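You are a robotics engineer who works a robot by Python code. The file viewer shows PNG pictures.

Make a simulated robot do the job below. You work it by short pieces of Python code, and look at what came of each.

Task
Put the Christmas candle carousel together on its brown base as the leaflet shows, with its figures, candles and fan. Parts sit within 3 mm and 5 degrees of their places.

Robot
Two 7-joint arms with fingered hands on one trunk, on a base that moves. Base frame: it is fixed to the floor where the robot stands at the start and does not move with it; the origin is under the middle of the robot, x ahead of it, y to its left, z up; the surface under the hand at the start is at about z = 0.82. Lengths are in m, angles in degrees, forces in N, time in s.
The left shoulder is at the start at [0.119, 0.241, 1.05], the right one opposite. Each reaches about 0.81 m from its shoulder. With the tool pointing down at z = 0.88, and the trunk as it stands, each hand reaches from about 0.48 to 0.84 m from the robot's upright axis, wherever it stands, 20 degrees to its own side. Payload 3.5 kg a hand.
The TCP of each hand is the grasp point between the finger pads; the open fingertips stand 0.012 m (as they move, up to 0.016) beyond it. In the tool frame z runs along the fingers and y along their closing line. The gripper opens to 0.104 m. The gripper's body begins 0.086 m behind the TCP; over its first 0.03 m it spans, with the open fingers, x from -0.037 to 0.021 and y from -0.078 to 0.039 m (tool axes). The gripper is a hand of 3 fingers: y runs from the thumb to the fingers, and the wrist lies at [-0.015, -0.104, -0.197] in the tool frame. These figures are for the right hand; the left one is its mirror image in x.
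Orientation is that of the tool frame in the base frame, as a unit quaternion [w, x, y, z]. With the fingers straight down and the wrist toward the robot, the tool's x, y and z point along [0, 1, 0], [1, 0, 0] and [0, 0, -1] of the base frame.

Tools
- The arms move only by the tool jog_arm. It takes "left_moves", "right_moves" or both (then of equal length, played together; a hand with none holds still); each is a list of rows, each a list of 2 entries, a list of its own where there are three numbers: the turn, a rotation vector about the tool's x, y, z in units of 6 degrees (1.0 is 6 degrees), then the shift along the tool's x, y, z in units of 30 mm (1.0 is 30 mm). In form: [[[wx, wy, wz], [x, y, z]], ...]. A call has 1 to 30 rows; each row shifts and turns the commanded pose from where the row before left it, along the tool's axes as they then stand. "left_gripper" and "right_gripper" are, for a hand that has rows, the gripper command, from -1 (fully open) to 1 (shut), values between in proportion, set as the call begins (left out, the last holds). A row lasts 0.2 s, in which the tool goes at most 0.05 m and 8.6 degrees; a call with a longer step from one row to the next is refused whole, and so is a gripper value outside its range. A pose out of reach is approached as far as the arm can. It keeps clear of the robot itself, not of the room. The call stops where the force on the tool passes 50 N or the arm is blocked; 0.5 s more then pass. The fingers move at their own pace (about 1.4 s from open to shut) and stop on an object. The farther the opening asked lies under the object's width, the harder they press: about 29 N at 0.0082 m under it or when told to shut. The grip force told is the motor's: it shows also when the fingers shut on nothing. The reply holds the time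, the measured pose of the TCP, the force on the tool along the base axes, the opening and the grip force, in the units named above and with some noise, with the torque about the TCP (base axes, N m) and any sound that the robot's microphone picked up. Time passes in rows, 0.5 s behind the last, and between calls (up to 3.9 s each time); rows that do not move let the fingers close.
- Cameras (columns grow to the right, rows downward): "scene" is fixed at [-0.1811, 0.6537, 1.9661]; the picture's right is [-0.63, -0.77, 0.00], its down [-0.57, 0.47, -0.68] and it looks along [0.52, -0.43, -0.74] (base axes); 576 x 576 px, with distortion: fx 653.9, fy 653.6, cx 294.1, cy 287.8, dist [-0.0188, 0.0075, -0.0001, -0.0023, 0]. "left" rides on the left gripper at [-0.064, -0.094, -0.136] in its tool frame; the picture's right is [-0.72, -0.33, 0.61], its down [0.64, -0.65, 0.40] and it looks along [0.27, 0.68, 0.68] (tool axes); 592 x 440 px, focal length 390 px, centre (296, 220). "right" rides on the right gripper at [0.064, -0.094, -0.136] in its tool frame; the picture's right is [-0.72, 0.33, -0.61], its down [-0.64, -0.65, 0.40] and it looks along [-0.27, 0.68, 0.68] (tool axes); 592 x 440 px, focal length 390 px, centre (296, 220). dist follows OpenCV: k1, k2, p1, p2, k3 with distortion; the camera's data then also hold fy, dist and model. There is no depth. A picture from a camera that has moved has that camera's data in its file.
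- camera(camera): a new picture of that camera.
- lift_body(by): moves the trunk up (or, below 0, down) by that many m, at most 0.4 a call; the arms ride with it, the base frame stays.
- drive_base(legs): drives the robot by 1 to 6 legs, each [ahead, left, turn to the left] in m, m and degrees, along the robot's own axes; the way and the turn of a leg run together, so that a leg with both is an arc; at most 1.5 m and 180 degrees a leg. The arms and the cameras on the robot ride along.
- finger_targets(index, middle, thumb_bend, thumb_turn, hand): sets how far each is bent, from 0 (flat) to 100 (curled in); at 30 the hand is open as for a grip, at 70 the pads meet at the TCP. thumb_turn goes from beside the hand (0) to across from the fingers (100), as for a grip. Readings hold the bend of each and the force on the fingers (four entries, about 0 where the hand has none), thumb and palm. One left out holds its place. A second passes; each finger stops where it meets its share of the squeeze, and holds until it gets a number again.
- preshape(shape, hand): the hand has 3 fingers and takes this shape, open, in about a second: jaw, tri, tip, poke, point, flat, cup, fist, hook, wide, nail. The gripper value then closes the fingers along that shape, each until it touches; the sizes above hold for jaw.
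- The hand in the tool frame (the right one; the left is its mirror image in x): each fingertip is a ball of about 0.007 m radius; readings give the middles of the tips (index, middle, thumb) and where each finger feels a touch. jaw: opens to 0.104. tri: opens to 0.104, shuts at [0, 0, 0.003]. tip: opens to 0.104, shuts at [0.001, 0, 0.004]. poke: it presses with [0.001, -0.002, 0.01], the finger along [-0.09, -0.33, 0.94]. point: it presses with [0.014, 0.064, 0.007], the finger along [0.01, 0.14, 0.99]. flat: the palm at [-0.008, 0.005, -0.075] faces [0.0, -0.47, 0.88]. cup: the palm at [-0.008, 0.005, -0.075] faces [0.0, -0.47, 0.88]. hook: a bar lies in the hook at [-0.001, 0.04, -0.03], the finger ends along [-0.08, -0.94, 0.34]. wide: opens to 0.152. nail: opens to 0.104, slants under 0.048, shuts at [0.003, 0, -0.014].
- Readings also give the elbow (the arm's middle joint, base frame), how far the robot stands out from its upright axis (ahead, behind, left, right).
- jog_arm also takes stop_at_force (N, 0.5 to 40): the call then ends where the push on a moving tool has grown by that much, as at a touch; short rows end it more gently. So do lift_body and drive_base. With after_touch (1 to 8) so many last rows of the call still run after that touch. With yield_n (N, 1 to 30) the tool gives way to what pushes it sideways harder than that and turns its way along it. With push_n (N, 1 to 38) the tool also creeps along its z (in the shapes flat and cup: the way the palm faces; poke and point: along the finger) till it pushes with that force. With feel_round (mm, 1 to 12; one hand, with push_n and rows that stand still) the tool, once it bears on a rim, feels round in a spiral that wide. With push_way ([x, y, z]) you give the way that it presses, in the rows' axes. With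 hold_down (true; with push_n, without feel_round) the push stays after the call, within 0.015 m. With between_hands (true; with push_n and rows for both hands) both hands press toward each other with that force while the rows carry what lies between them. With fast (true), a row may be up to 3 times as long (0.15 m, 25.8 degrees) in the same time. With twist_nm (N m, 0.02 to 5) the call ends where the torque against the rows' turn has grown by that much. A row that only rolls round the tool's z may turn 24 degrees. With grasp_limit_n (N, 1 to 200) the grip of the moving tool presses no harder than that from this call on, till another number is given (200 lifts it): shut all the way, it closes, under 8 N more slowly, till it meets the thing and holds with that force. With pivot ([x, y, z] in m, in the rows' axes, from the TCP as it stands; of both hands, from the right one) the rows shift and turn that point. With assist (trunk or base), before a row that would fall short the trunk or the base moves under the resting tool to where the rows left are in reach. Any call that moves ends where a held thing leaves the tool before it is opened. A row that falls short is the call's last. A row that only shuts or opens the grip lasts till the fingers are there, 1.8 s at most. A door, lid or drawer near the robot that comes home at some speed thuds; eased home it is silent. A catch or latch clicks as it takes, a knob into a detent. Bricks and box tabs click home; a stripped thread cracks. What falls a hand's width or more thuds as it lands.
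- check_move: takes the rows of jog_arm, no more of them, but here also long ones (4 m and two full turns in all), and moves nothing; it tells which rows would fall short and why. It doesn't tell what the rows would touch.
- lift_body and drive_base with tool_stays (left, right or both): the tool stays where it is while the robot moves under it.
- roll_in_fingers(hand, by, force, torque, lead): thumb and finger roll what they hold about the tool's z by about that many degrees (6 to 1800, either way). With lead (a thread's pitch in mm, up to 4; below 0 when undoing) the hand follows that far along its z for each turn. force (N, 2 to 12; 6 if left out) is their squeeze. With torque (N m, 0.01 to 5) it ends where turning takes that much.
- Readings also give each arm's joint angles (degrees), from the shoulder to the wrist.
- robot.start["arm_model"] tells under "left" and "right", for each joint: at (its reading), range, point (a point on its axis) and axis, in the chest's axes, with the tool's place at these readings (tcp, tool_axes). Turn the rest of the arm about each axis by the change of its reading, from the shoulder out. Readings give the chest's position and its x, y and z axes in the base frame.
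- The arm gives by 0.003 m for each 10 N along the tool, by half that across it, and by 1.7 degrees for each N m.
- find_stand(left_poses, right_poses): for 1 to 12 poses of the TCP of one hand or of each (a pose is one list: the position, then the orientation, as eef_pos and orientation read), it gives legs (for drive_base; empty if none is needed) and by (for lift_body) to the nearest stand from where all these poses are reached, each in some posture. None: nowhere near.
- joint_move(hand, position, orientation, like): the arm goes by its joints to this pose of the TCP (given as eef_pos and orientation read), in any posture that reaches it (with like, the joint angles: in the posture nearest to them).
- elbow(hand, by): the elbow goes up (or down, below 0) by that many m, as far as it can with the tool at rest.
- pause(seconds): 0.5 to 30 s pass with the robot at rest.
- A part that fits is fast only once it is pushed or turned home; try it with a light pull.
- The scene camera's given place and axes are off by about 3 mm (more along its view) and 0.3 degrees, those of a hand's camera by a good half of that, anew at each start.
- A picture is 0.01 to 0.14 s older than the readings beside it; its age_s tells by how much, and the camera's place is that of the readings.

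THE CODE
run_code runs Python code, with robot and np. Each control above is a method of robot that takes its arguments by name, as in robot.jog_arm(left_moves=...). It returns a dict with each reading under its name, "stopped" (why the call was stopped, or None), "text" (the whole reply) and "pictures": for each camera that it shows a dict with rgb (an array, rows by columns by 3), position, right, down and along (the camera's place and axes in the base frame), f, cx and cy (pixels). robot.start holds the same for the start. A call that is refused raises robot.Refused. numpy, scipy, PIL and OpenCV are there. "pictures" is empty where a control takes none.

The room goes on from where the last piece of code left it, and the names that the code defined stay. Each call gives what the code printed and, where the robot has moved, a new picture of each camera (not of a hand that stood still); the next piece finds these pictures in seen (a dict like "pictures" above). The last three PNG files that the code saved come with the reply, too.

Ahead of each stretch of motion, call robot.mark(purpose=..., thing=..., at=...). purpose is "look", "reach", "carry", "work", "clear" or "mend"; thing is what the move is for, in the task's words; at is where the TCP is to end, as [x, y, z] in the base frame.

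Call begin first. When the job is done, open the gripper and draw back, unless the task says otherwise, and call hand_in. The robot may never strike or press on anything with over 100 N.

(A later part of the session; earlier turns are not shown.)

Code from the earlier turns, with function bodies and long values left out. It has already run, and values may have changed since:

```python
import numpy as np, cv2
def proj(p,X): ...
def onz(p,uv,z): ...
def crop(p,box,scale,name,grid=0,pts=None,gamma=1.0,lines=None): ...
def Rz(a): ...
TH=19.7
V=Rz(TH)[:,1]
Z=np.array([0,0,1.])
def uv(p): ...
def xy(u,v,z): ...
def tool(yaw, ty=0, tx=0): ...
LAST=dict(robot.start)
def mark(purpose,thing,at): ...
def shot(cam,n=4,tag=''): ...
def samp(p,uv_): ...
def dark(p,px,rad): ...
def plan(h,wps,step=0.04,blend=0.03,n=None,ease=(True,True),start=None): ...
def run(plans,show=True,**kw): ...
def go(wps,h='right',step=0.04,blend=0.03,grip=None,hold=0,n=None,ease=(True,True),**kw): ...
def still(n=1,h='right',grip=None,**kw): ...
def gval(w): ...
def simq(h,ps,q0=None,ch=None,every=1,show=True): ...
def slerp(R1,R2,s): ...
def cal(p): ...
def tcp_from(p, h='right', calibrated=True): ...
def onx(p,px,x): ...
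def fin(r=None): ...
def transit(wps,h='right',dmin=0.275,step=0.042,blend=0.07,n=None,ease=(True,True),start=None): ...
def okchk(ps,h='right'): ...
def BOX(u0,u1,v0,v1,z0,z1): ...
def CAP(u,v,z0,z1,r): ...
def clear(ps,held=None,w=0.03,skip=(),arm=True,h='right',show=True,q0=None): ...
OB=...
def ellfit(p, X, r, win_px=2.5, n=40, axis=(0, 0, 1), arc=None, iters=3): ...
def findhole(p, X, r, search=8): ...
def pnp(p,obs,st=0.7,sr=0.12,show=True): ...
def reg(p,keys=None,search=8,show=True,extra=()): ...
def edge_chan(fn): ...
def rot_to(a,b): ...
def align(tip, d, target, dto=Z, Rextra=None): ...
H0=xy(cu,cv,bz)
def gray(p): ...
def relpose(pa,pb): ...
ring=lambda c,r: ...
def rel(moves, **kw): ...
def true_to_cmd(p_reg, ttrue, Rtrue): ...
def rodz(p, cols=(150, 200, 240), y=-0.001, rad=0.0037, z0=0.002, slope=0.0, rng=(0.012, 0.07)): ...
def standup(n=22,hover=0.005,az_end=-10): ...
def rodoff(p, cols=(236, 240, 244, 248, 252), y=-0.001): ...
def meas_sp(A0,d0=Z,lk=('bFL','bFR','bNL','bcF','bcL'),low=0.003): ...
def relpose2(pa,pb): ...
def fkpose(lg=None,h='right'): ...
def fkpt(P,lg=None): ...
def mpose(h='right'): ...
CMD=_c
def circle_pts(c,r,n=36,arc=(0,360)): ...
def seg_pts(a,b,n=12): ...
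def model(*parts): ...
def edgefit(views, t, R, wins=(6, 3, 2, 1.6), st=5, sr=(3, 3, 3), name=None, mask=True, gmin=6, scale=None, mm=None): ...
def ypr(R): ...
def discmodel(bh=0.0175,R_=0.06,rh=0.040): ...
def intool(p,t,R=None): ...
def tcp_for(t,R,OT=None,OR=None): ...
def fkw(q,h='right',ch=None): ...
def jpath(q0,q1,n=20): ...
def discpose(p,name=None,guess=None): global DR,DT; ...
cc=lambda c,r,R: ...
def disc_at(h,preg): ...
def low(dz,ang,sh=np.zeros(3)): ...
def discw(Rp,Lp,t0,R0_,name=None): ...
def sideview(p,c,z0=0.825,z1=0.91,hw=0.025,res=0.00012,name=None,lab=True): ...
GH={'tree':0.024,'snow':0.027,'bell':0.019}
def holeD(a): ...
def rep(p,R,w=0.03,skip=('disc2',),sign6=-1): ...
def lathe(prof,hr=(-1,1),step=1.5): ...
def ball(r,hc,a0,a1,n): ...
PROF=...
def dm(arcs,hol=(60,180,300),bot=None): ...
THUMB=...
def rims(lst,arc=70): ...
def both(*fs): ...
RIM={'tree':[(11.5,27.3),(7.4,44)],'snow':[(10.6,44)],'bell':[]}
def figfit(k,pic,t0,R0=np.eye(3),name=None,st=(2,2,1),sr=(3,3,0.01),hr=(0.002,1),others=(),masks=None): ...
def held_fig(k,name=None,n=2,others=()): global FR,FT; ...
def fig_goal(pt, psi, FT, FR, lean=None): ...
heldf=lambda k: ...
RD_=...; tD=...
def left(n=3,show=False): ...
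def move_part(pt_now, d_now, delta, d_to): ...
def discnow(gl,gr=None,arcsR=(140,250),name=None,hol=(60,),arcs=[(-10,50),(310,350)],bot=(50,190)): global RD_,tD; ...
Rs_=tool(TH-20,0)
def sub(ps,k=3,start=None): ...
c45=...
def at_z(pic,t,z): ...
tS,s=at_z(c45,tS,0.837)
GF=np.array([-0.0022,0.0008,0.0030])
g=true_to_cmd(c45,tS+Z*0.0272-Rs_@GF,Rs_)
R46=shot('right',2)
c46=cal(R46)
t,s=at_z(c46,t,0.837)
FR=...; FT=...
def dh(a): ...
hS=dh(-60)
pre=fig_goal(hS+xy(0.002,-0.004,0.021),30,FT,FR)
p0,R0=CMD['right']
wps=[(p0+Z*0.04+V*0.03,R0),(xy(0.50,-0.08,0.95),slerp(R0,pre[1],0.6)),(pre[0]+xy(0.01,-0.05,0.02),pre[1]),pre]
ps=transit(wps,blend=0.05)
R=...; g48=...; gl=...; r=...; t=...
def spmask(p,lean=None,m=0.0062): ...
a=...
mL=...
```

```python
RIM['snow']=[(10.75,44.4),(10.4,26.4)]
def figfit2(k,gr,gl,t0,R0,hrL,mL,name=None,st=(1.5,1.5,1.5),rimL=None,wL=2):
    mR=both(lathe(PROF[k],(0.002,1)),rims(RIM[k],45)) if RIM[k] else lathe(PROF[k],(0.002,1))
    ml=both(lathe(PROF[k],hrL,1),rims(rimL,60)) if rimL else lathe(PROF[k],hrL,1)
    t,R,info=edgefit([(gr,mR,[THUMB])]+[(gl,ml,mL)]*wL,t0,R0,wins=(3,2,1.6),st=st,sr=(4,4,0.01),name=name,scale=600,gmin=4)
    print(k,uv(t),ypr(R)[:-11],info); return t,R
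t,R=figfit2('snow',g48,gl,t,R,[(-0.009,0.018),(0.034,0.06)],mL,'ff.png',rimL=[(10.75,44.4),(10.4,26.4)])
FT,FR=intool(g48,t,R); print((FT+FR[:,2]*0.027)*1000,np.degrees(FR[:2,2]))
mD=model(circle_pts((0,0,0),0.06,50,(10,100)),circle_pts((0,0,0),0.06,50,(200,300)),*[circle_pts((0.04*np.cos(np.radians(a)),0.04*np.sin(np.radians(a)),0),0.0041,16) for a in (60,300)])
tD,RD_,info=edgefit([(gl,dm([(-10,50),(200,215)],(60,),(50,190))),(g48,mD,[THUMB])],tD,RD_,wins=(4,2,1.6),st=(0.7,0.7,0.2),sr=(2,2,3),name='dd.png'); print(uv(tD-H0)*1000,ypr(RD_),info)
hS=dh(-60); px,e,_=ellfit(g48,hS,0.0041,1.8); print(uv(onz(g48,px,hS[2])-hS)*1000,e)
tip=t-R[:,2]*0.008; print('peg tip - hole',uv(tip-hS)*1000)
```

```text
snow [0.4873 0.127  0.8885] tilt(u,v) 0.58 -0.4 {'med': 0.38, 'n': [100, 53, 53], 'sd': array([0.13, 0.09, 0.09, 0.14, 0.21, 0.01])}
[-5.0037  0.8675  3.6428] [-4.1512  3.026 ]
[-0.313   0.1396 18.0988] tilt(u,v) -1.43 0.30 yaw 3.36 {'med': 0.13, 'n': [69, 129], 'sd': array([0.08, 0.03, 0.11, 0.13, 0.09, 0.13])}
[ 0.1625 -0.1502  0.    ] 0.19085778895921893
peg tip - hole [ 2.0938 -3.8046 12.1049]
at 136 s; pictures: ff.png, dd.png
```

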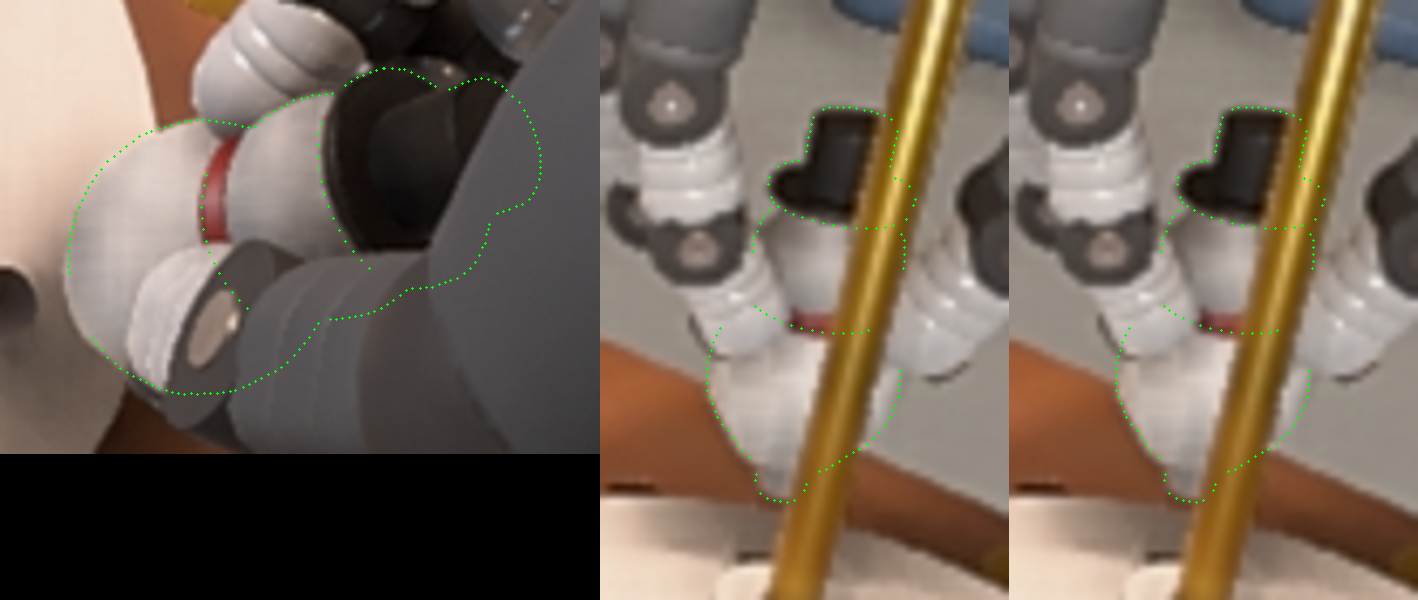

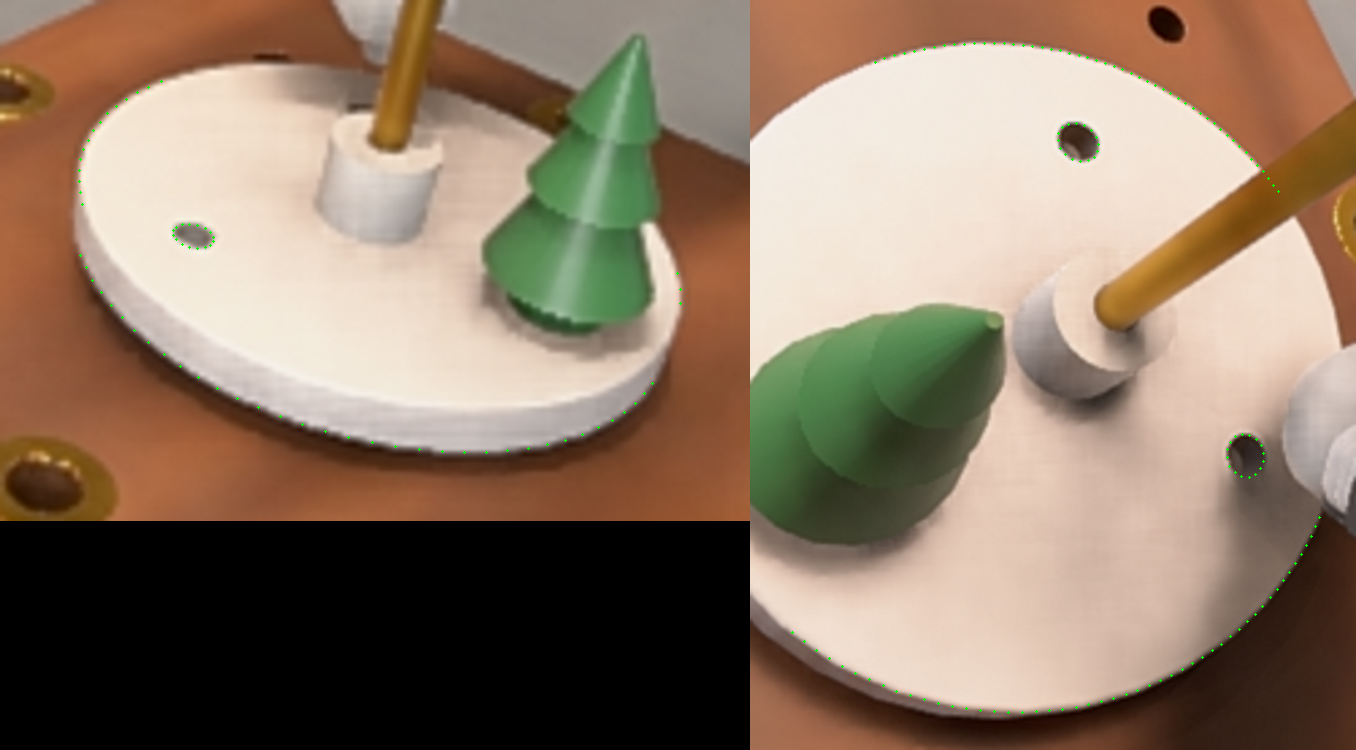

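```python
hS=hS+xy(0.0001,-0.0001,0)
g=move_part(tip,R[:,2],hS+Z*0.002-tip,Z+np.radians(1)*xy(0.6,-1.0,0))
ps=plan('right',[(g[0]+Z*0.004,g[1]),g],blend=0.003,n=4)
r=run({'right':ps+[ps[-1]]*2}); fin()
R49=shot('right',3); gl=left(); g49=reg(R49,['bcL','bFL','bcF'],search=5); tt,Rt=tcp_from(g49)
mL=[spmask(gl,xy(-0.004,0,0)),np.array([(414,205),(436,210),(439,233),(426,235),(418,227)]),np.array([(450,210),(480,210),(480,240),(454,240)]),np.array([(420,252),(452,252),(452,280),(420,280)])]
t,R=figfit2('snow',g49,gl,tt+Rt@FT,Rt@FR,[(-0.009,0.018),(0.034,0.06)],mL,'ff.png',rimL=[(10.75,44.4),(10.4,26.4)],st=(0.7,0.7,0.7))
tD,RD_,info=edgefit([(gl,dm([(-10,50),(200,215)],(60,),(50,190))),(g49,model(circle_pts((0,0,0),0.06,50,(10,100)),circle_pts((0,0,0),0.06,50,(200,280)),circle_pts((0.02,0.03464,0),0.0041,16)),[THUMB])],tD,RD_,wins=(4,2,1.6),st=(0.7,0.7,0.2),sr=(2,2,3),name='dd.png'); print(uv(tD-H0)*1000,ypr(RD_),info)
hS=dh(-60); print('peg tip - hole',uv(t-R[:,2]*0.008-hS)*1000,' by in-hand pose',uv(tt+Rt@(FT-FR[:,2]*0.008)-hS)*1000)
```

```text
t=137.1 stopped=None
  right uv [0.4821 0.1334 0.9088] F [0.4, -0.1, 0.7] M [0.01, 0.0, 0.0] w 0.0136 gf 3.8 q [63.4, 29.4, -72.8, 110.7, 24.6, -85.0, 65.4]
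  >> right joints allow a turn about the tool's z of: [120.0, -210.0]
   right n 6 meas-cmd mm [ 0.2 -0.2 -0.2] deg [ 0.18 -0.1  -0.13]
  tips [[0.0058, 0.0111, 0.004], [-0.0106, 0.0141, 0.0036], [0.0001, -0.015, 0.0031]] ff [2.1, 2.4, 0.0, 0.0, 3.6, 0.0] bend [66.0, 65.0, 64.0, 100.0] touch [[0.0032, 0.0082, 0.0021], [-0.0078, 0.01, 0.0036], [-0.0012, -0.01, 0.0029]]
  ['bcL', 'bFL']  pnp right 2 [-0.01  0.42  0.7  -0.09 -0.    0.02] res [0.4 0.2]
snow [0.4852 0.13   0.8775] tilt(u,v) 0.74 -0.5 {'med': 0.3, 'n': [100, 51, 51], 'sd': array([0.1 , 0.09, 0.08, 0.14, 0.17, 0.01])}
[-0.5289 -0.0026 18.1344] tilt(u,v) -1.48 0.28 yaw 3.09 {'med': 0.15, 'n': [69, 113], 'sd': array([0.09, 0.03, 0.11, 0.13, 0.09, 0.17])}
peg tip - hole [ 0.331  -0.5206  1.0808]  by in-hand pose [ 0.3574 -0.1893  1.3265]
at 137 s; pictures: scene, right, ff.png, dd.png
```

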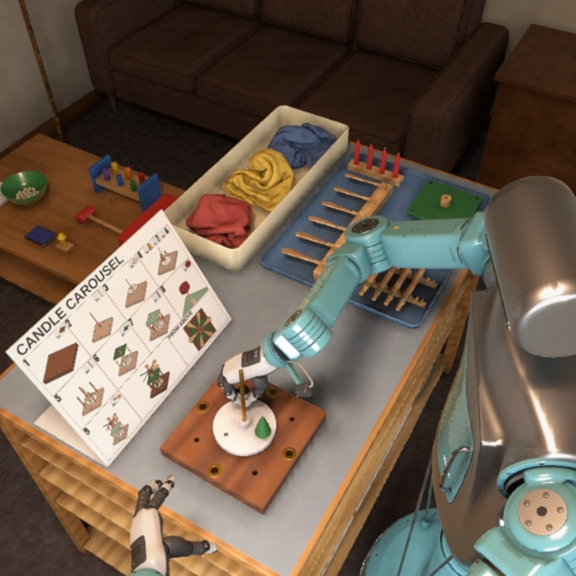

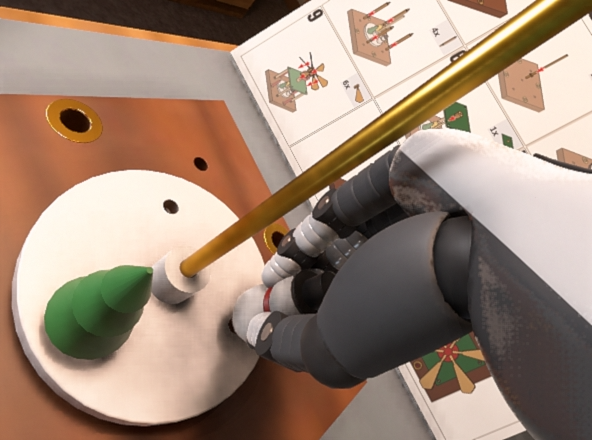

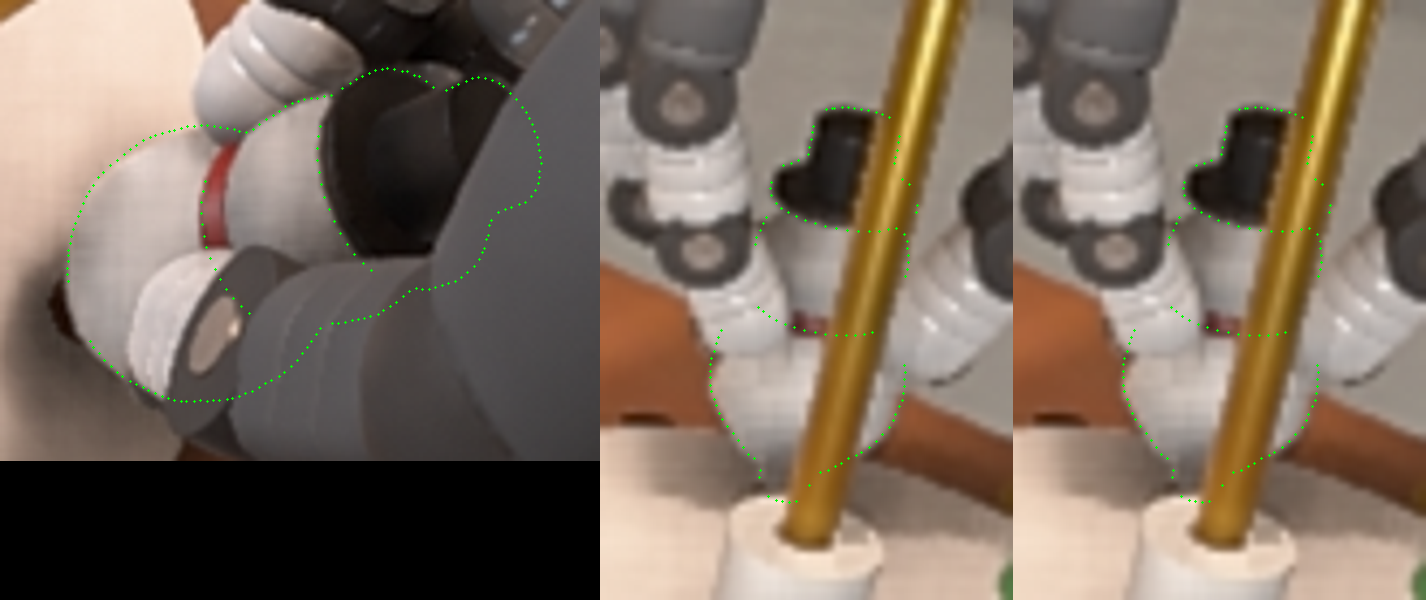

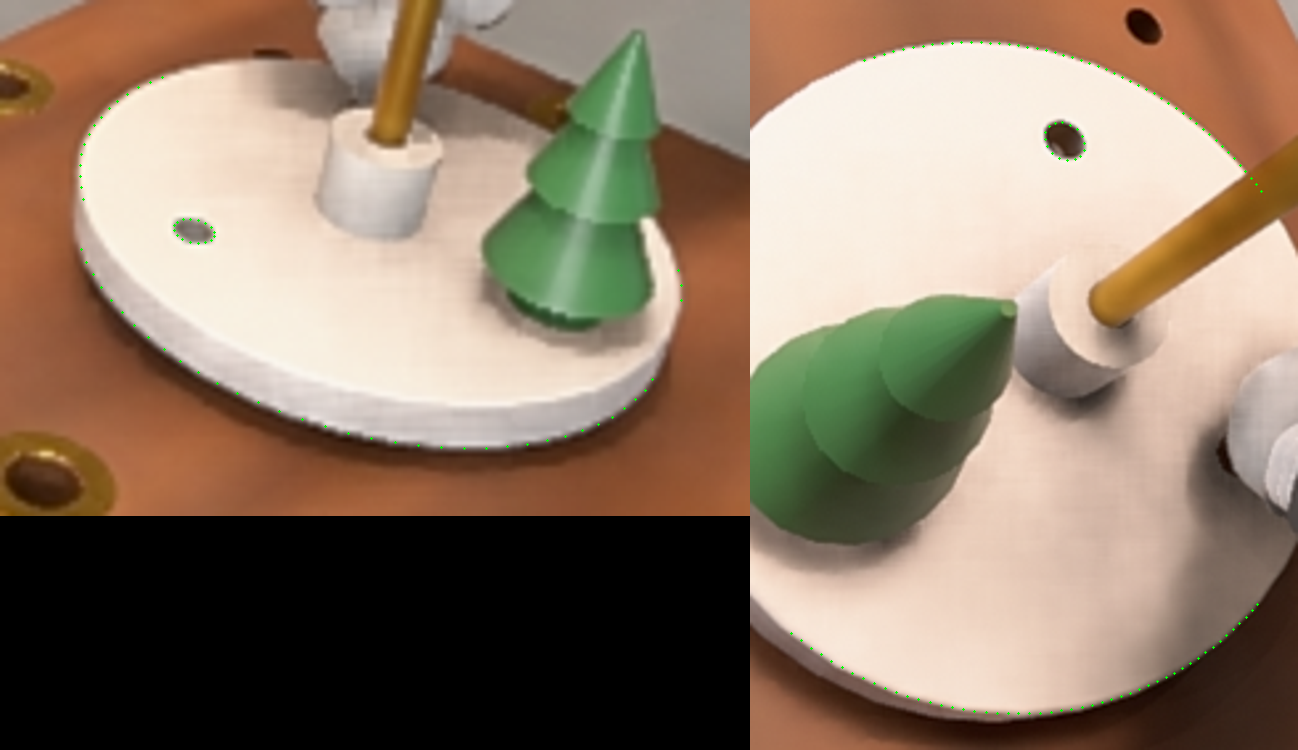

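```python
r=rel([(-0.25,0.3,-z) for z in (0.7,1.4,2.2,3.2,4.4,5.8,7.2,8.6,9.8,10.8,11.6,12.4)],stop_at_force=2.5); fin()
R50=shot('right',3); gl=left(); g50=reg(R50,['bcL','bFL','bcF'],search=5); tt,Rt=tcp_from(g50)
tD,RD_,info=edgefit([(gl,dm([(-10,50),(200,215)],(60,),(50,190))),(g50,model(circle_pts((0,0,0),0.06,50,(10,100)),circle_pts((0,0,0),0.06,50,(200,280)),circle_pts((0.02,0.03464,0),0.0041,16)),[THUMB])],tD,RD_,wins=(7,4,2,1.6),st=(0.7,0.7,0.2),sr=(3,3,3),name='dd.png'); print(uv(tD-H0)*1000,ypr(RD_),info)
mL=[spmask(gl,xy(-0.001,-0.003,0),0.007)]
t,R=figfit2('snow',g50,gl,tt+Rt@FT,Rt@FR,[(0.034,0.06)],mL,'ff.png',rimL=[(10.75,44.4),(10.4,26.4)],st=(0.7,0.7,0.7))
print('foot in disc',RD_.T@(t-dh(-60))*1000)
```

```text
t=139.8 stopped=None
  right uv [0.4824 0.1342 0.8976] F [0.3, -0.2, 1.0] M [0.0, -0.03, 0.01] w 0.0136 gf 3.9 q [62.2, 29.3, -73.4, 109.9, 23.2, -83.8, 65.7]
  >> right joints allow a turn about the tool's z of: [120.0, -200.0]
   right n 12 meas-cmd mm [-0.  -0.2  0.8] deg [ 0.12 -0.07 -0.12]
  tips [[0.0058, 0.0111, 0.004], [-0.0106, 0.0141, 0.0036], [0.0012, -0.0149, 0.0028]] ff [1.9, 2.8, 0.0, 0.0, 3.5, 0.0] bend [66.0, 65.0, 64.0, 100.0] touch [[0.0043, 0.0074, 0.0032], [-0.007, 0.0118, 0.0061], [-0.0011, -0.0099, 0.0019]]
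  ['bcL', 'bFL']  pnp right 2 [-0.28  0.86  0.96 -0.16 -0.04  0.01] res [0.5 0.2]
[-0.5172 -0.8866 18.5721] tilt(u,v) -0.43 -1.53 yaw 1.54 {'med': 0.19, 'n': [69, 114], 'sd': array([0.1 , 0.03, 0.13, 0.14, 0.09, 0.19])}
snow [0.4835 0.129  0.8672] tilt(u,v) 0.95 1.3 {'med': 0.37, 'n': [100, 29, 29], 'sd': array([0.13, 0.11, 0.1 , 0.15, 0.15, 0.01])}
foot in disc [-0.3917 -0.1224 -0.2099]
at 140 s; pictures: scene, right, dd.png, ff.png
```

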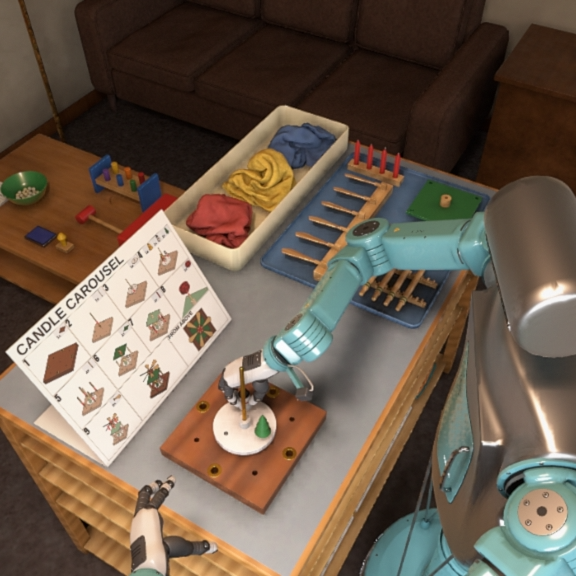

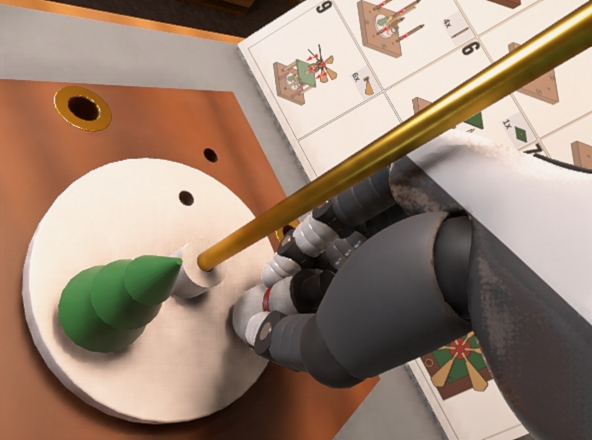

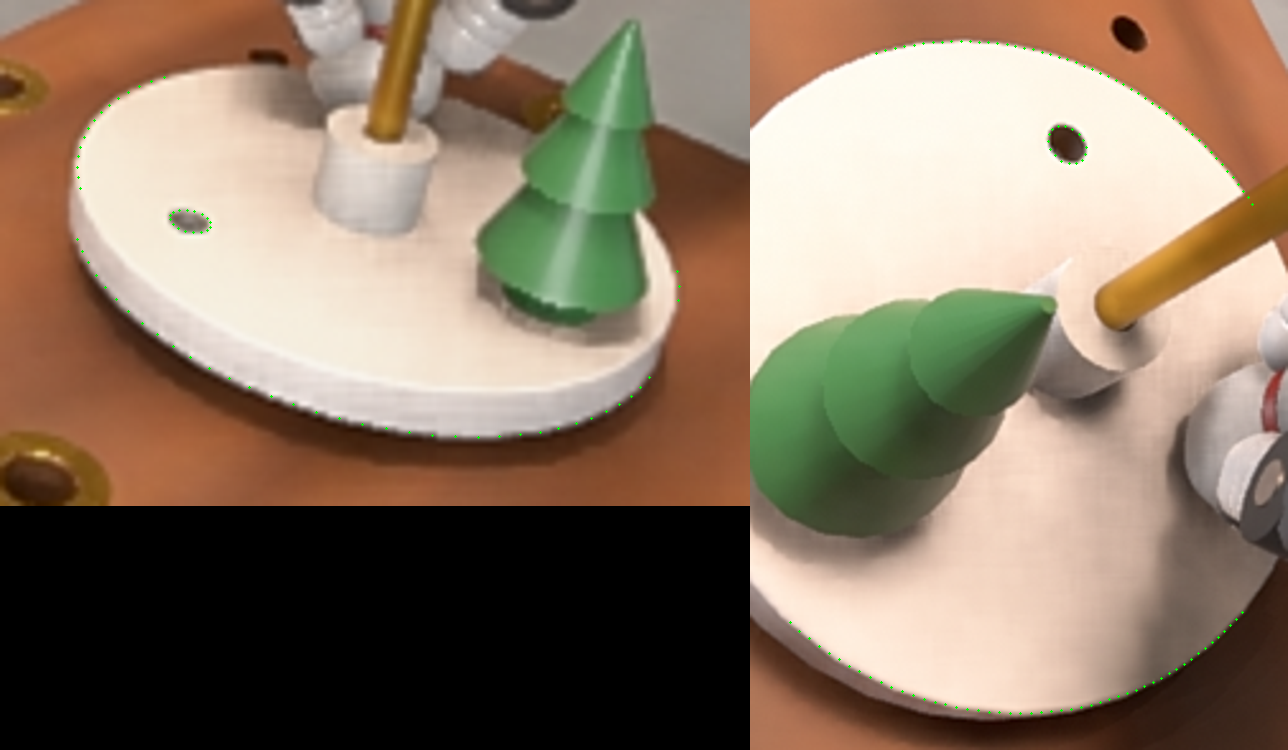

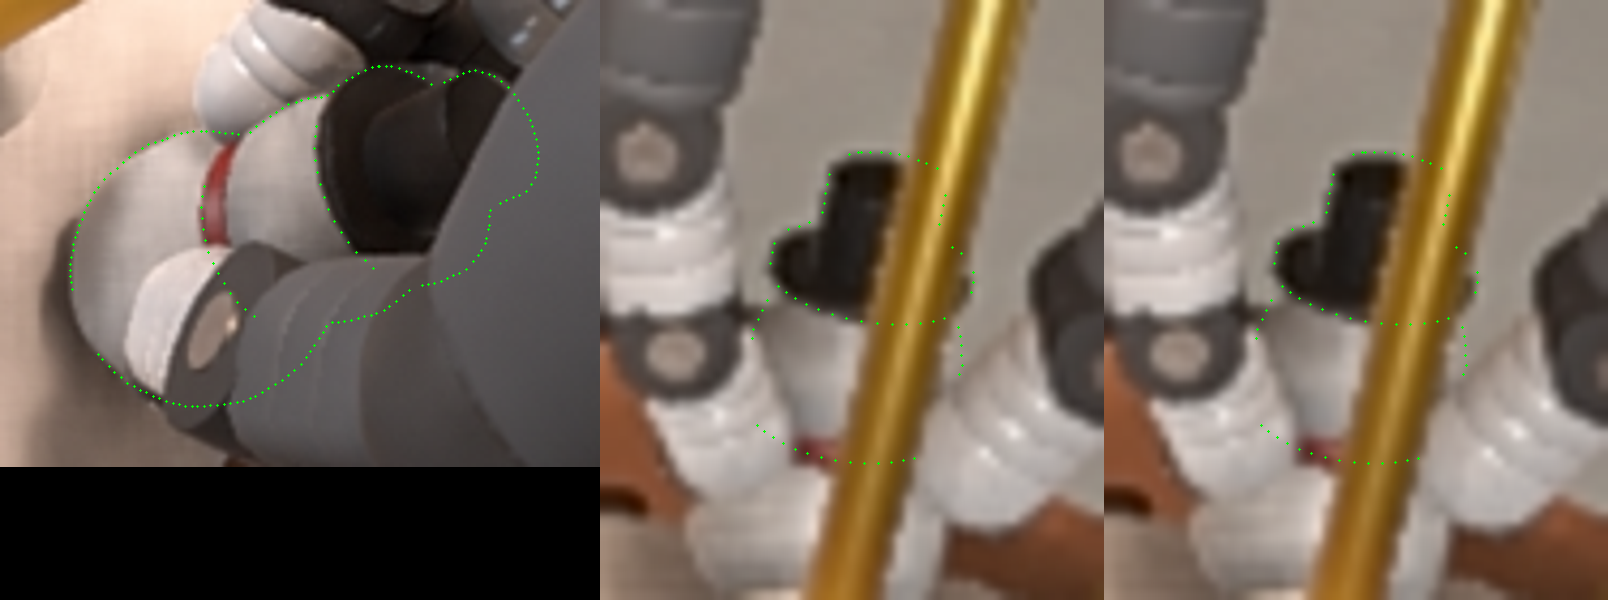

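```python
OB['snow']=CAP(*uv(dh(-60))[:2],0.868,0.926,0.013)
for psi,ty in [(110,5),(120,3),(130,3),(140,3)]:
    R=tool(TH+psi,ty); p=dh(60)+Z*GH['bell']-R@GF; print(psi,ty,rep(p,R,0.02))
p0,R0=CMD['right']; st=(p0+Z*0.001,R0); out=xy(np.cos(np.radians(-60)),np.sin(np.radians(-60)),0)
Rb_=tool(TH-20,3); gb=xy(0.4803,-0.3955,0.837)+Z*0.020-Rb_@GF
wps=[(p0+out*0.006+Z*0.02,R0),(p0+out*0.04+Z*0.05,R0),(xy(0.50,-0.1,0.96),slerp(R0,Rb_,0.5)),(gb+Z*0.085+V*0.03,Rb_),(gb+Z*0.03,Rb_)]
ps=transit(wps,start=st,blend=0.035); print(len(ps)); simq('right',ps,every=4); clear(sub(ps),w=0.038,skip=('bell',)); okchk([st]+ps)
```

```text
110 5 sw 75 q [ 75.  18. -76.  64. 100. -64. -50.] m 41 self 0.10 | hand-spindle 8@0, hand-snow 18@0, hand-base 29@0, hand-tree 44@0, ar
120 3 sw 90 q [ 84.  16. -92.  58. 117. -62. -65.] m 39 self 0.10 | hand-spindle 10@0, hand-snow 21@0, hand-base 29@0, hand-tree 43@0, a
130 3 sw 90 q [ 84.  11. -91.  48. 121. -70. -78.] m 34 self 0.09 | hand-spindle 15@0, hand-snow 25@0, hand-base 29@0, hand-tree 40@0, h
140 3 sw 90 q [ 84.   4. -91.  36. 122. -80. -91.] m 27 self 0.08 | hand-spindle 17@0, hand-base 29@0, hand-snow 29@0, hand-tree 35@0, a
16
0 [0.485 0.13  0.913] [ 64.  30. -72. 111.  25. -85.  65.] err 0.000 self 0.117 elbow [ 0.4  -0.21  1.07]
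4 [ 0.501 -0.012  0.954] [ 60.  55. -63. 129.  33. -89.  72.] err 0.000 self 0.152 elbow [ 0.37 -0.33  1.11]
8 [ 0.509 -0.176  0.956] [ 50.  87. -57. 135.  39. -73.  83.] err 0.000 self 0.179 elbow [ 0.28 -0.44  1.19]
12 [ 0.482 -0.339  0.946] [ 45. 115. -71. 131.  39. -44.  94.] err 0.000 self 0.168 elbow [ 0.19 -0.47  1.3 ]
15 [ 0.48  -0.393  0.89 ] [ 47. 112. -84. 121.  27. -34. 101.] err 0.000 self 0.171 elbow [ 0.2  -0.47  1.28]
clear: hand-snow 3@2, hand-spindle 7@0, hand-blades 19@47, hand-disc2 21@0, hand-posts 27@47, hand-tree 30@0
at 140 s; pictures: scene
```

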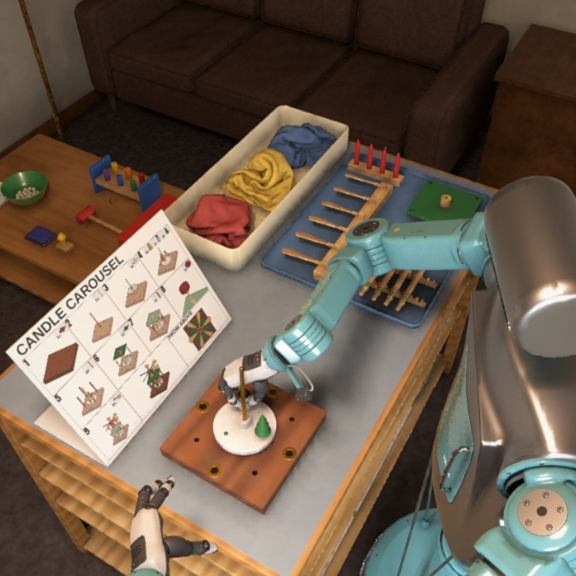

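```python
mark('clear','snowman',wps[1][0])
up=[(p0+Z*0.0005,R0),st]+plan('right',wps[:2],start=st,blend=0.02,n=4,ease=(True,False))
r=run({'right':up},right_gripper=gval(0.038))
R51=shot('right',2)
mark('reach','bell',gb)
ps=transit(wps[2:],blend=0.04)
OPEN=THUMB+np.array([-12,28])*(THUMB[:,:1]<330)
if okchk(ps) and clear(sub(ps),w=0.038,skip=('bell',))>0.004:
    r=run({'right':ps+[ps[-1]]}); fin()
    R52=shot('right',4); gl=left(); c52=cal(R52)
    discnow(gl,name='dd.png',arcs=[(-10,50),(200,215)])
    tB,R=figfit('bell',c52,xy(0.4803,-0.3955,0.837),st=(2,2,0.4),sr=(1,1,0.01),name='ff2.png',masks=[OPEN]); tB,s=at_z(c52,tB,0.837); print(uv(tB),s,intool(c52,tB+R[:,2]*0.02)*1000)
```

```text
t=142.5 stopped=None
  right uv [0.5026 0.1007 0.9483] F [-0.7, -0.8, 1.0] M [0.01, 0.02, 0.01] w 0.0361 gf 0.0 q [66.7, 36.2, -69.3, 115.0, 31.5, -85.3, 62.1]
  >> right joints allow a turn about the tool's z of: [120.0, -210.0]
   right n 6 meas-cmd mm [0.5 0.9 0. ] deg [0.1  0.03 0.02]
clear: hand-blades 19@44, hand-posts 27@44, hand-snow 32@0, hand-tray 43@44, hand-spindle 49@0, hand-hub 49@44
t=145.9 stopped=None
  right uv [ 0.4803 -0.3934  0.8895] F [0.4, -0.1, 0.0] M [0.01, -0.01, 0.02] w 0.0361 gf 0.0 q [49.3, 111.9, -85.9, 120.5, 27.5, -34.4, 99.8]
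  >> right joints allow a turn about the tool's z of: [120.0, -360.0]
   right n 16 meas-cmd mm [-0.1  0.2 -0.6] deg [ 0.05 -0.03  0.12]
  tips [[0.0063, 0.026, 0.0044], [-0.0113, 0.0261, 0.0041], [0.0, -0.0268, 0.0029]] ff [0.1, 0.1, 0.0, 0.0, 0.0, 0.0] bend [55.0, 55.0, 56.0, 100.0] touch None
disc [-0.6 -0.4 18.3] tilt(u,v) -1.16 -1.14 yaw 1.90 0.1
bell [ 0.4808 -0.3956  0.8394] tilt(u,v) -0.64 0.84 {'med': 0.18, 'n': [71], 'sd': array([0.46, 0.24, 0.74, 0.29, 0.29, 0.01])}
[ 0.4817 -0.3967  0.837 ] 1.0127237462036796 [-2.5215  1.964  32.7567]
at 146 s; pictures: scene, right, dd.png, ff2.png
```

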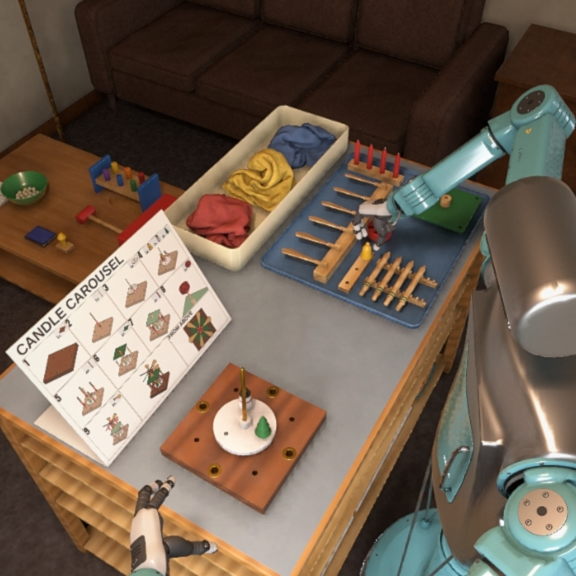

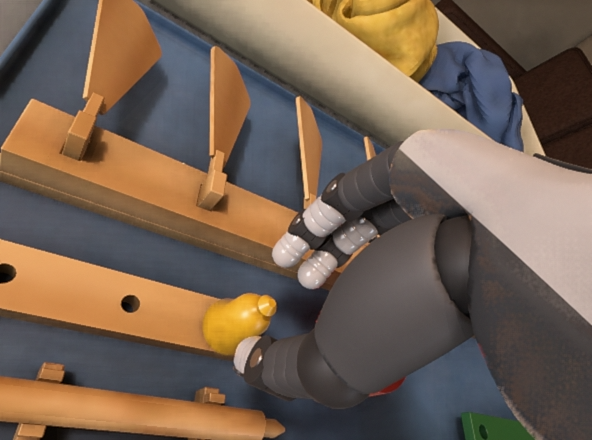

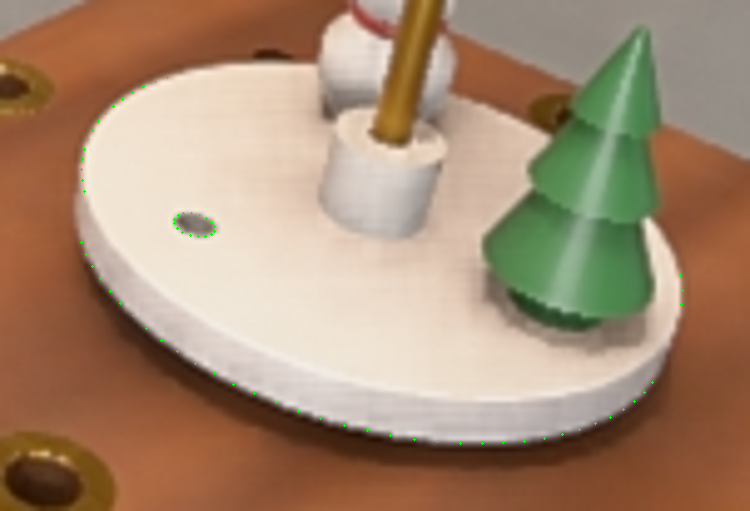

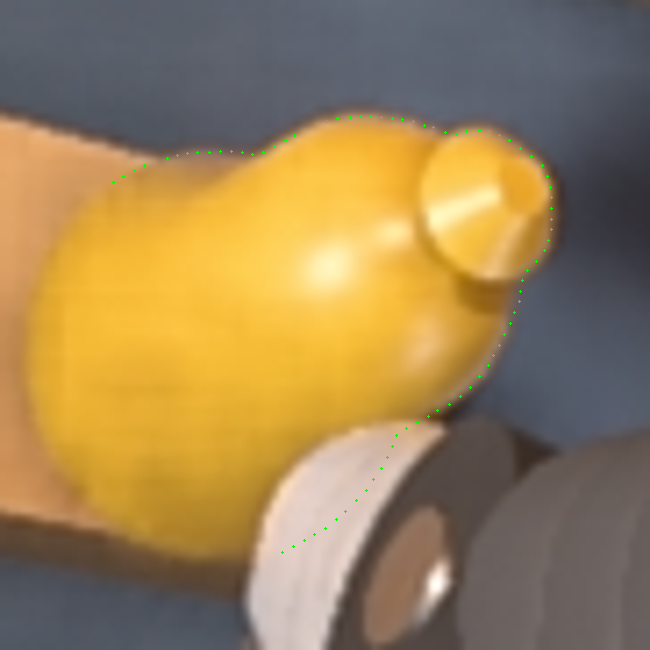

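```python
yel=edge_chan(lambda a:(a[...,1]-a[...,2])*2)
h1=onz(c52,dark(c52,(130,303),12),0.837); px,e,_=ellfit(c52,h1,0.0042,2); h1=onz(c52,px,0.837); px,e,_=ellfit(c52,h1+V*0.052,0.0042,3,arc=(20,160)); print(uv(h1),uv(onz(c52,px,0.837)))
tB,R=figfit('bell',yel(c52),xy(0.4803,-0.3955,0.837),st=(2,2,0.4),sr=(1,1,0.01),hr=(-0.0005,1),name='ff2.png',masks=[OPEN]); 
t2_,s=at_z(c52,tB,0.837); print(uv(t2_),s)
P,T=lathe(PROF['bell'],(-0.0005,1))(c52,tB,R); crop(c52,(190,280,290,370),9,'ff.png',pts=proj(c52,P@R.T+tB)[::3])
```

```text
[ 0.4808 -0.3449  0.837 ] [ 0.4806 -0.2924  0.837 ]
bell [ 0.4822 -0.3971  0.8354] tilt(u,v) -0.04 -0.10 {'med': 0.09, 'n': [111], 'sd': array([0.18, 0.1 , 0.43, 0.19, 0.21, 0.01])}
[ 0.4816 -0.3964  0.837 ] 0.9919051105654908
at 146 s; pictures: ff2.png, ff.png
```

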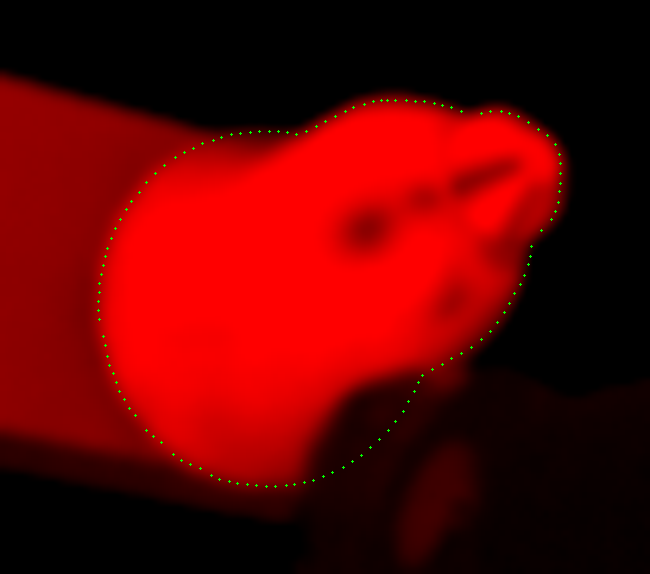

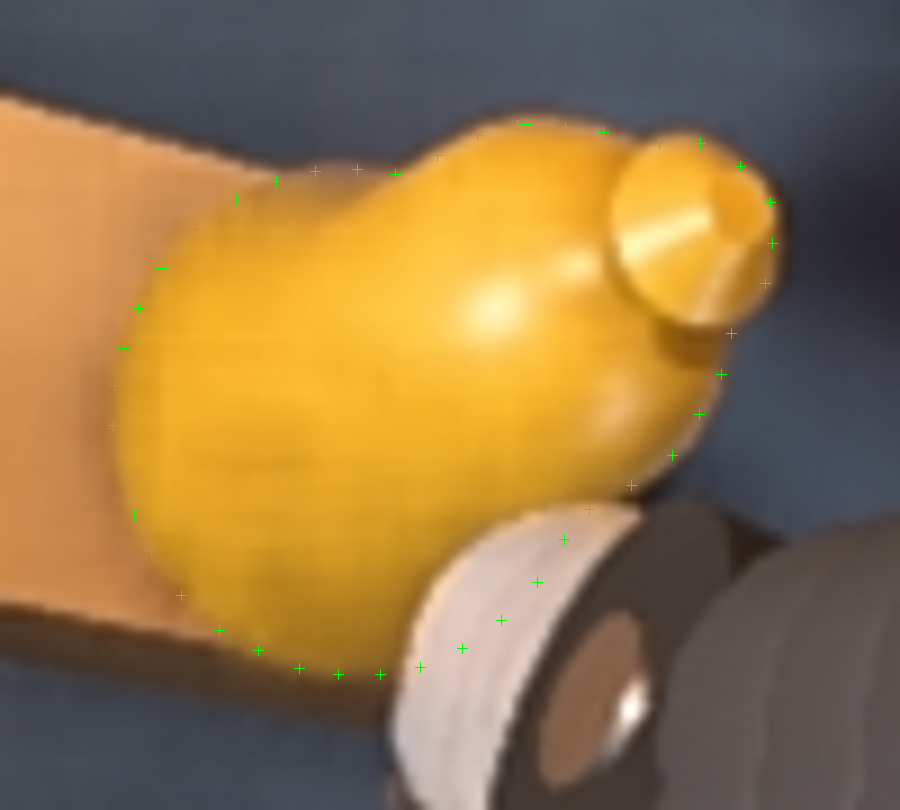

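```python
tB=xy(0.4813,-0.3967,0.837); GH['bell']=0.0195
GF=np.array([-0.0023,0.0006,0.0032])
g=true_to_cmd(c52,tB+Z*GH['bell']-Rb_@GF,Rb_); print(uv(g[0]-CMD['right'][0])*1000)
r=go(g,n=5,hold=1,stop_at_force=3); fin()
def figfitY(pic,t0,R0=np.eye(3),**kw): return figfit('bell',yel(pic),t0,R0,hr=(-0.0005,1),**kw)
R53=shot('right',2); c53=cal(R53); t,R=figfitY(c53,tB,sr=(1,1,0.01),masks=[OPEN]); t,s=at_z(c53,t,0.837); a=intool(c53,t+Z*GH['bell']); print(a*1000)
def shut(lim,maxn=3):
    r=still(2,grip=1,grasp_limit_n=lim)
    for i in range(maxn):
        if LAST['right_finger_force']>0.5*lim: break
        r=still(1,grip=1,grasp_limit_n=lim)
    fin(); return r
if not r['stopped'] and np.abs(a-GF).max()<0.002:
    r=shut(6); FT,FR=intool(c53,t,np.eye(3))
    mark('carry','bell',dh(60)+Z*0.023); p0,R0=CMD['right']
    r=run({'right':[(p0+Z*z,R0) for z in (0.002,0.006,0.011,0.016,0.021)]},stop_at_force=6); fin()
    R54=shot('right',2); c54=cal(R54); tt,Rt=tcp_from(c54); t,R=figfitY(c54,tt+Rt@FT,Rt@FR,name='ff.png',st=(1.5,1.5,1)); FT,FR=intool(c54,t,R); print((FT+FR[:,2]*GH['bell'])*1000,np.degrees(FR[:2,2]))
```

```text
[  1.5826   0.4557 -30.0252]
t=147.6 stopped=None
  right uv [ 0.4828 -0.3936  0.8612] F [0.2, -0.8, -1.2] M [-0.04, 0.0, -0.04] w 0.0361 gf 0.1 q [50.6, 107.5, -90.5, 117.2, 21.0, -34.4, 105.1]
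  >> right joints allow a turn about the tool's z of: [120.0, -360.0]
   right n 6 meas-cmd mm [ 1.  -0.4  1. ] deg [-0.01 -0.21 -0.1 ]
  tips [[0.0063, 0.026, 0.0044], [-0.0113, 0.0261, 0.0041], [0.0, -0.0268, 0.0029]] ff [0.0, 0.1, 0.0, 0.0, 0.0, 0.0] bend [55.0, 55.0, 56.0, 100.0] touch None
bell [ 0.4819 -0.3952  0.8363] tilt(u,v) -0.62 0.38 {'med': 0.12, 'n': [126], 'sd': array([0.15, 0.08, 0.29, 0.16, 0.2 , 0.01])}
[-2.1485  0.1217  4.2372]
t=149.1 stopped=None
  right uv [ 0.4828 -0.3934  0.8615] F [-0.1, 1.2, -0.1] M [0.02, -0.02, 0.02] w 0.0121 gf 4.2 q [50.6, 107.6, -90.5, 117.3, 21.1, -34.4, 105.0]
  >> right joints allow a turn about the tool's z of: [120.0, -360.0]
   right n 2 meas-cmd mm [ 0.4 -0.2  1.1] deg [-0.01 -0.12 -0.07]
  tips [[0.0052, 0.0129, 0.0049], [-0.0109, 0.0132, 0.0033], [-0.0001, -0.0168, 0.004]] ff [4.1, 1.0, 0.1, 0.0, 4.3, 0.0] bend [65.0, 65.0, 64.0, 100.0] touch [[0.0038, 0.0092, 0.0054], [-0.0081, 0.0071, 0.0049], [-0.0016, -0.0113, 0.0031]]
t=150.6 stopped=None
  right uv [ 0.481  -0.3926  0.8822] F [-0.1, -0.5, -0.9] M [-0.01, 0.01, -0.02] w 0.0127 gf 5.9 q [49.5, 110.5, -86.8, 119.6, 26.0, -34.7, 101.1]
  >> right joints allow a turn about the tool's z of: [120.0, -360.0]
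   right n 5 meas-cmd mm [-0.5  0.7  0.5] deg [ 0.01 -0.07 -0.06]
  tips [[0.0059, 0.0115, 0.0048], [-0.0109, 0.0132, 0.0033], [-0.0002, -0.0162, 0.0027]] ff [4.5, 1.5, 0.1, 0.0, 5.5, 0.0] bend [65.0, 66.0, 63.0, 100.0] touch [[0.0034, 0.0082, 0.0053], [-0.008, 0.009, 0.0036], [-0.0003, -0.0116, 0.0026]]
bell [ 0.4802 -0.3954  0.8561] tilt(u,v) 0.95 0.48 {'med': 0.11, 'n': [104], 'sd': array([0.24, 0.11, 0.47, 0.22, 0.24, 0.01])}
[-3.8216 -0.1875  6.1736] [3.7797 0.7787]
at 151 s; pictures: scene, right, ff.png
```

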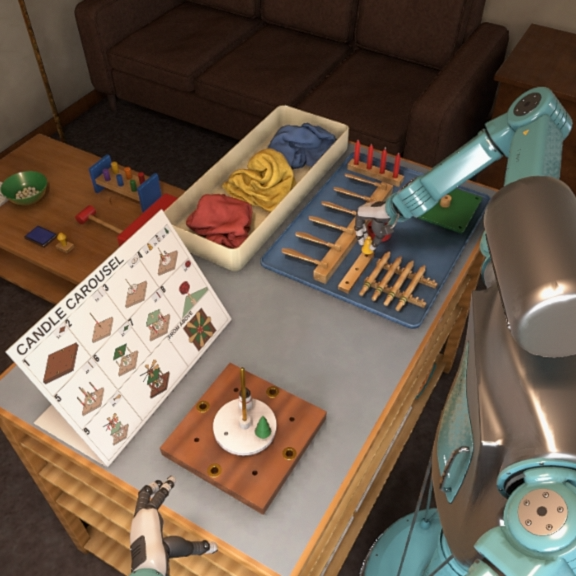

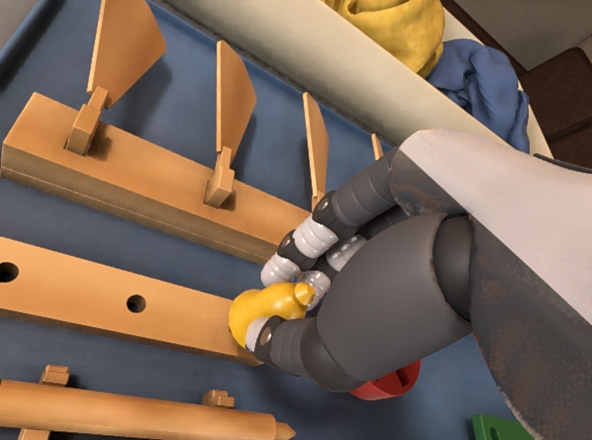

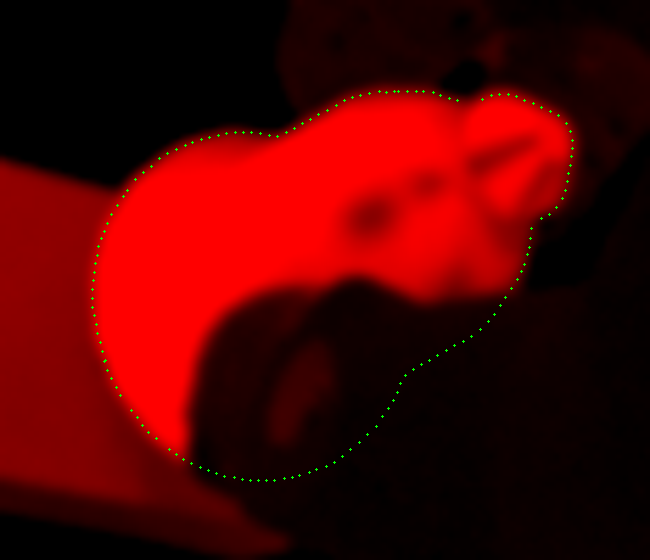

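```python
OB.pop('bell',None); hB=dh(60)
pre=fig_goal(hB+xy(0.002,0.003,0.021),125,FT,FR); print(rep(*pre))
p0,R0=CMD['right']
Ry_=lambda psi:Rz(psi-125)@pre[1]
wps=[(p0+Z*0.05+V*0.03,R0),(xy(0.53,-0.12,0.97),Ry_(35)),(xy(0.55,0.1,0.985),Ry_(95)),(pre[0]+xy(0.03,-0.005,0.06),Ry_(120)),(pre[0]+xy(0.005,0.002,0.03),pre[1]),pre]
ps=transit(wps,blend=0.04,step=0.047); print(len(ps)); simq('right',ps,every=3); print(okchk(ps)); clear(sub(ps)[2:],heldf('bell'),w=0.017)
```

```text
sw 90 q [ 86.  13. -91.  54. 121. -68. -70.] m 36 self 0.09 | hand-spindle 16@0, hand-snow 30@0, hand-tree 46@0, hand-base 54@0, a
22
0 [ 0.482 -0.383  0.898] [ 49. 112. -84. 122.  30. -37.  99.] err 0.000 self 0.171 elbow [ 0.19 -0.47  1.28]
3 [ 0.497 -0.289  0.943] [ 46. 110. -67. 130.  42. -41.  81.] err 0.000 self 0.173 elbow [ 0.21 -0.47  1.28]
6 [ 0.517 -0.184  0.96 ] [ 44.  96. -53. 128.  57. -45.  52.] err 0.000 self 0.179 elbow [ 0.26 -0.46  1.23]
9 [ 0.533 -0.087  0.972] [ 50.  75. -47. 118.  70. -56.  22.] err 0.000 self 0.172 elbow [ 0.32 -0.41  1.16]
12 [ 0.541 -0.     0.978] [ 60.  56. -49. 104.  80. -66.  -5.] err 0.000 self 0.154 elbow [ 0.37 -0.34  1.12]
15 [0.549 0.087 0.984] [ 70.  36. -53.  81.  88. -75. -32.] err 0.000 self 0.130 elbow [ 0.41 -0.24  1.12]
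18 [0.519 0.176 0.978] [ 77.  16. -57.  58.  93. -83. -56.] err 0.000 self 0.098 elbow [ 0.42 -0.13  1.13]
21 [0.481 0.2   0.916] [ 73.  10. -60.  54.  92. -82. -66.] err 0.000 self 0.085 elbow [ 0.4 -0.1  1.1]
True
clear: held-disc2 12@63, hand-spindle 16@63, held-spindle 24@63, held-tray 27@0, hand-blades 29@0, held-base 30@63
at 151 s; pictures: scene
```

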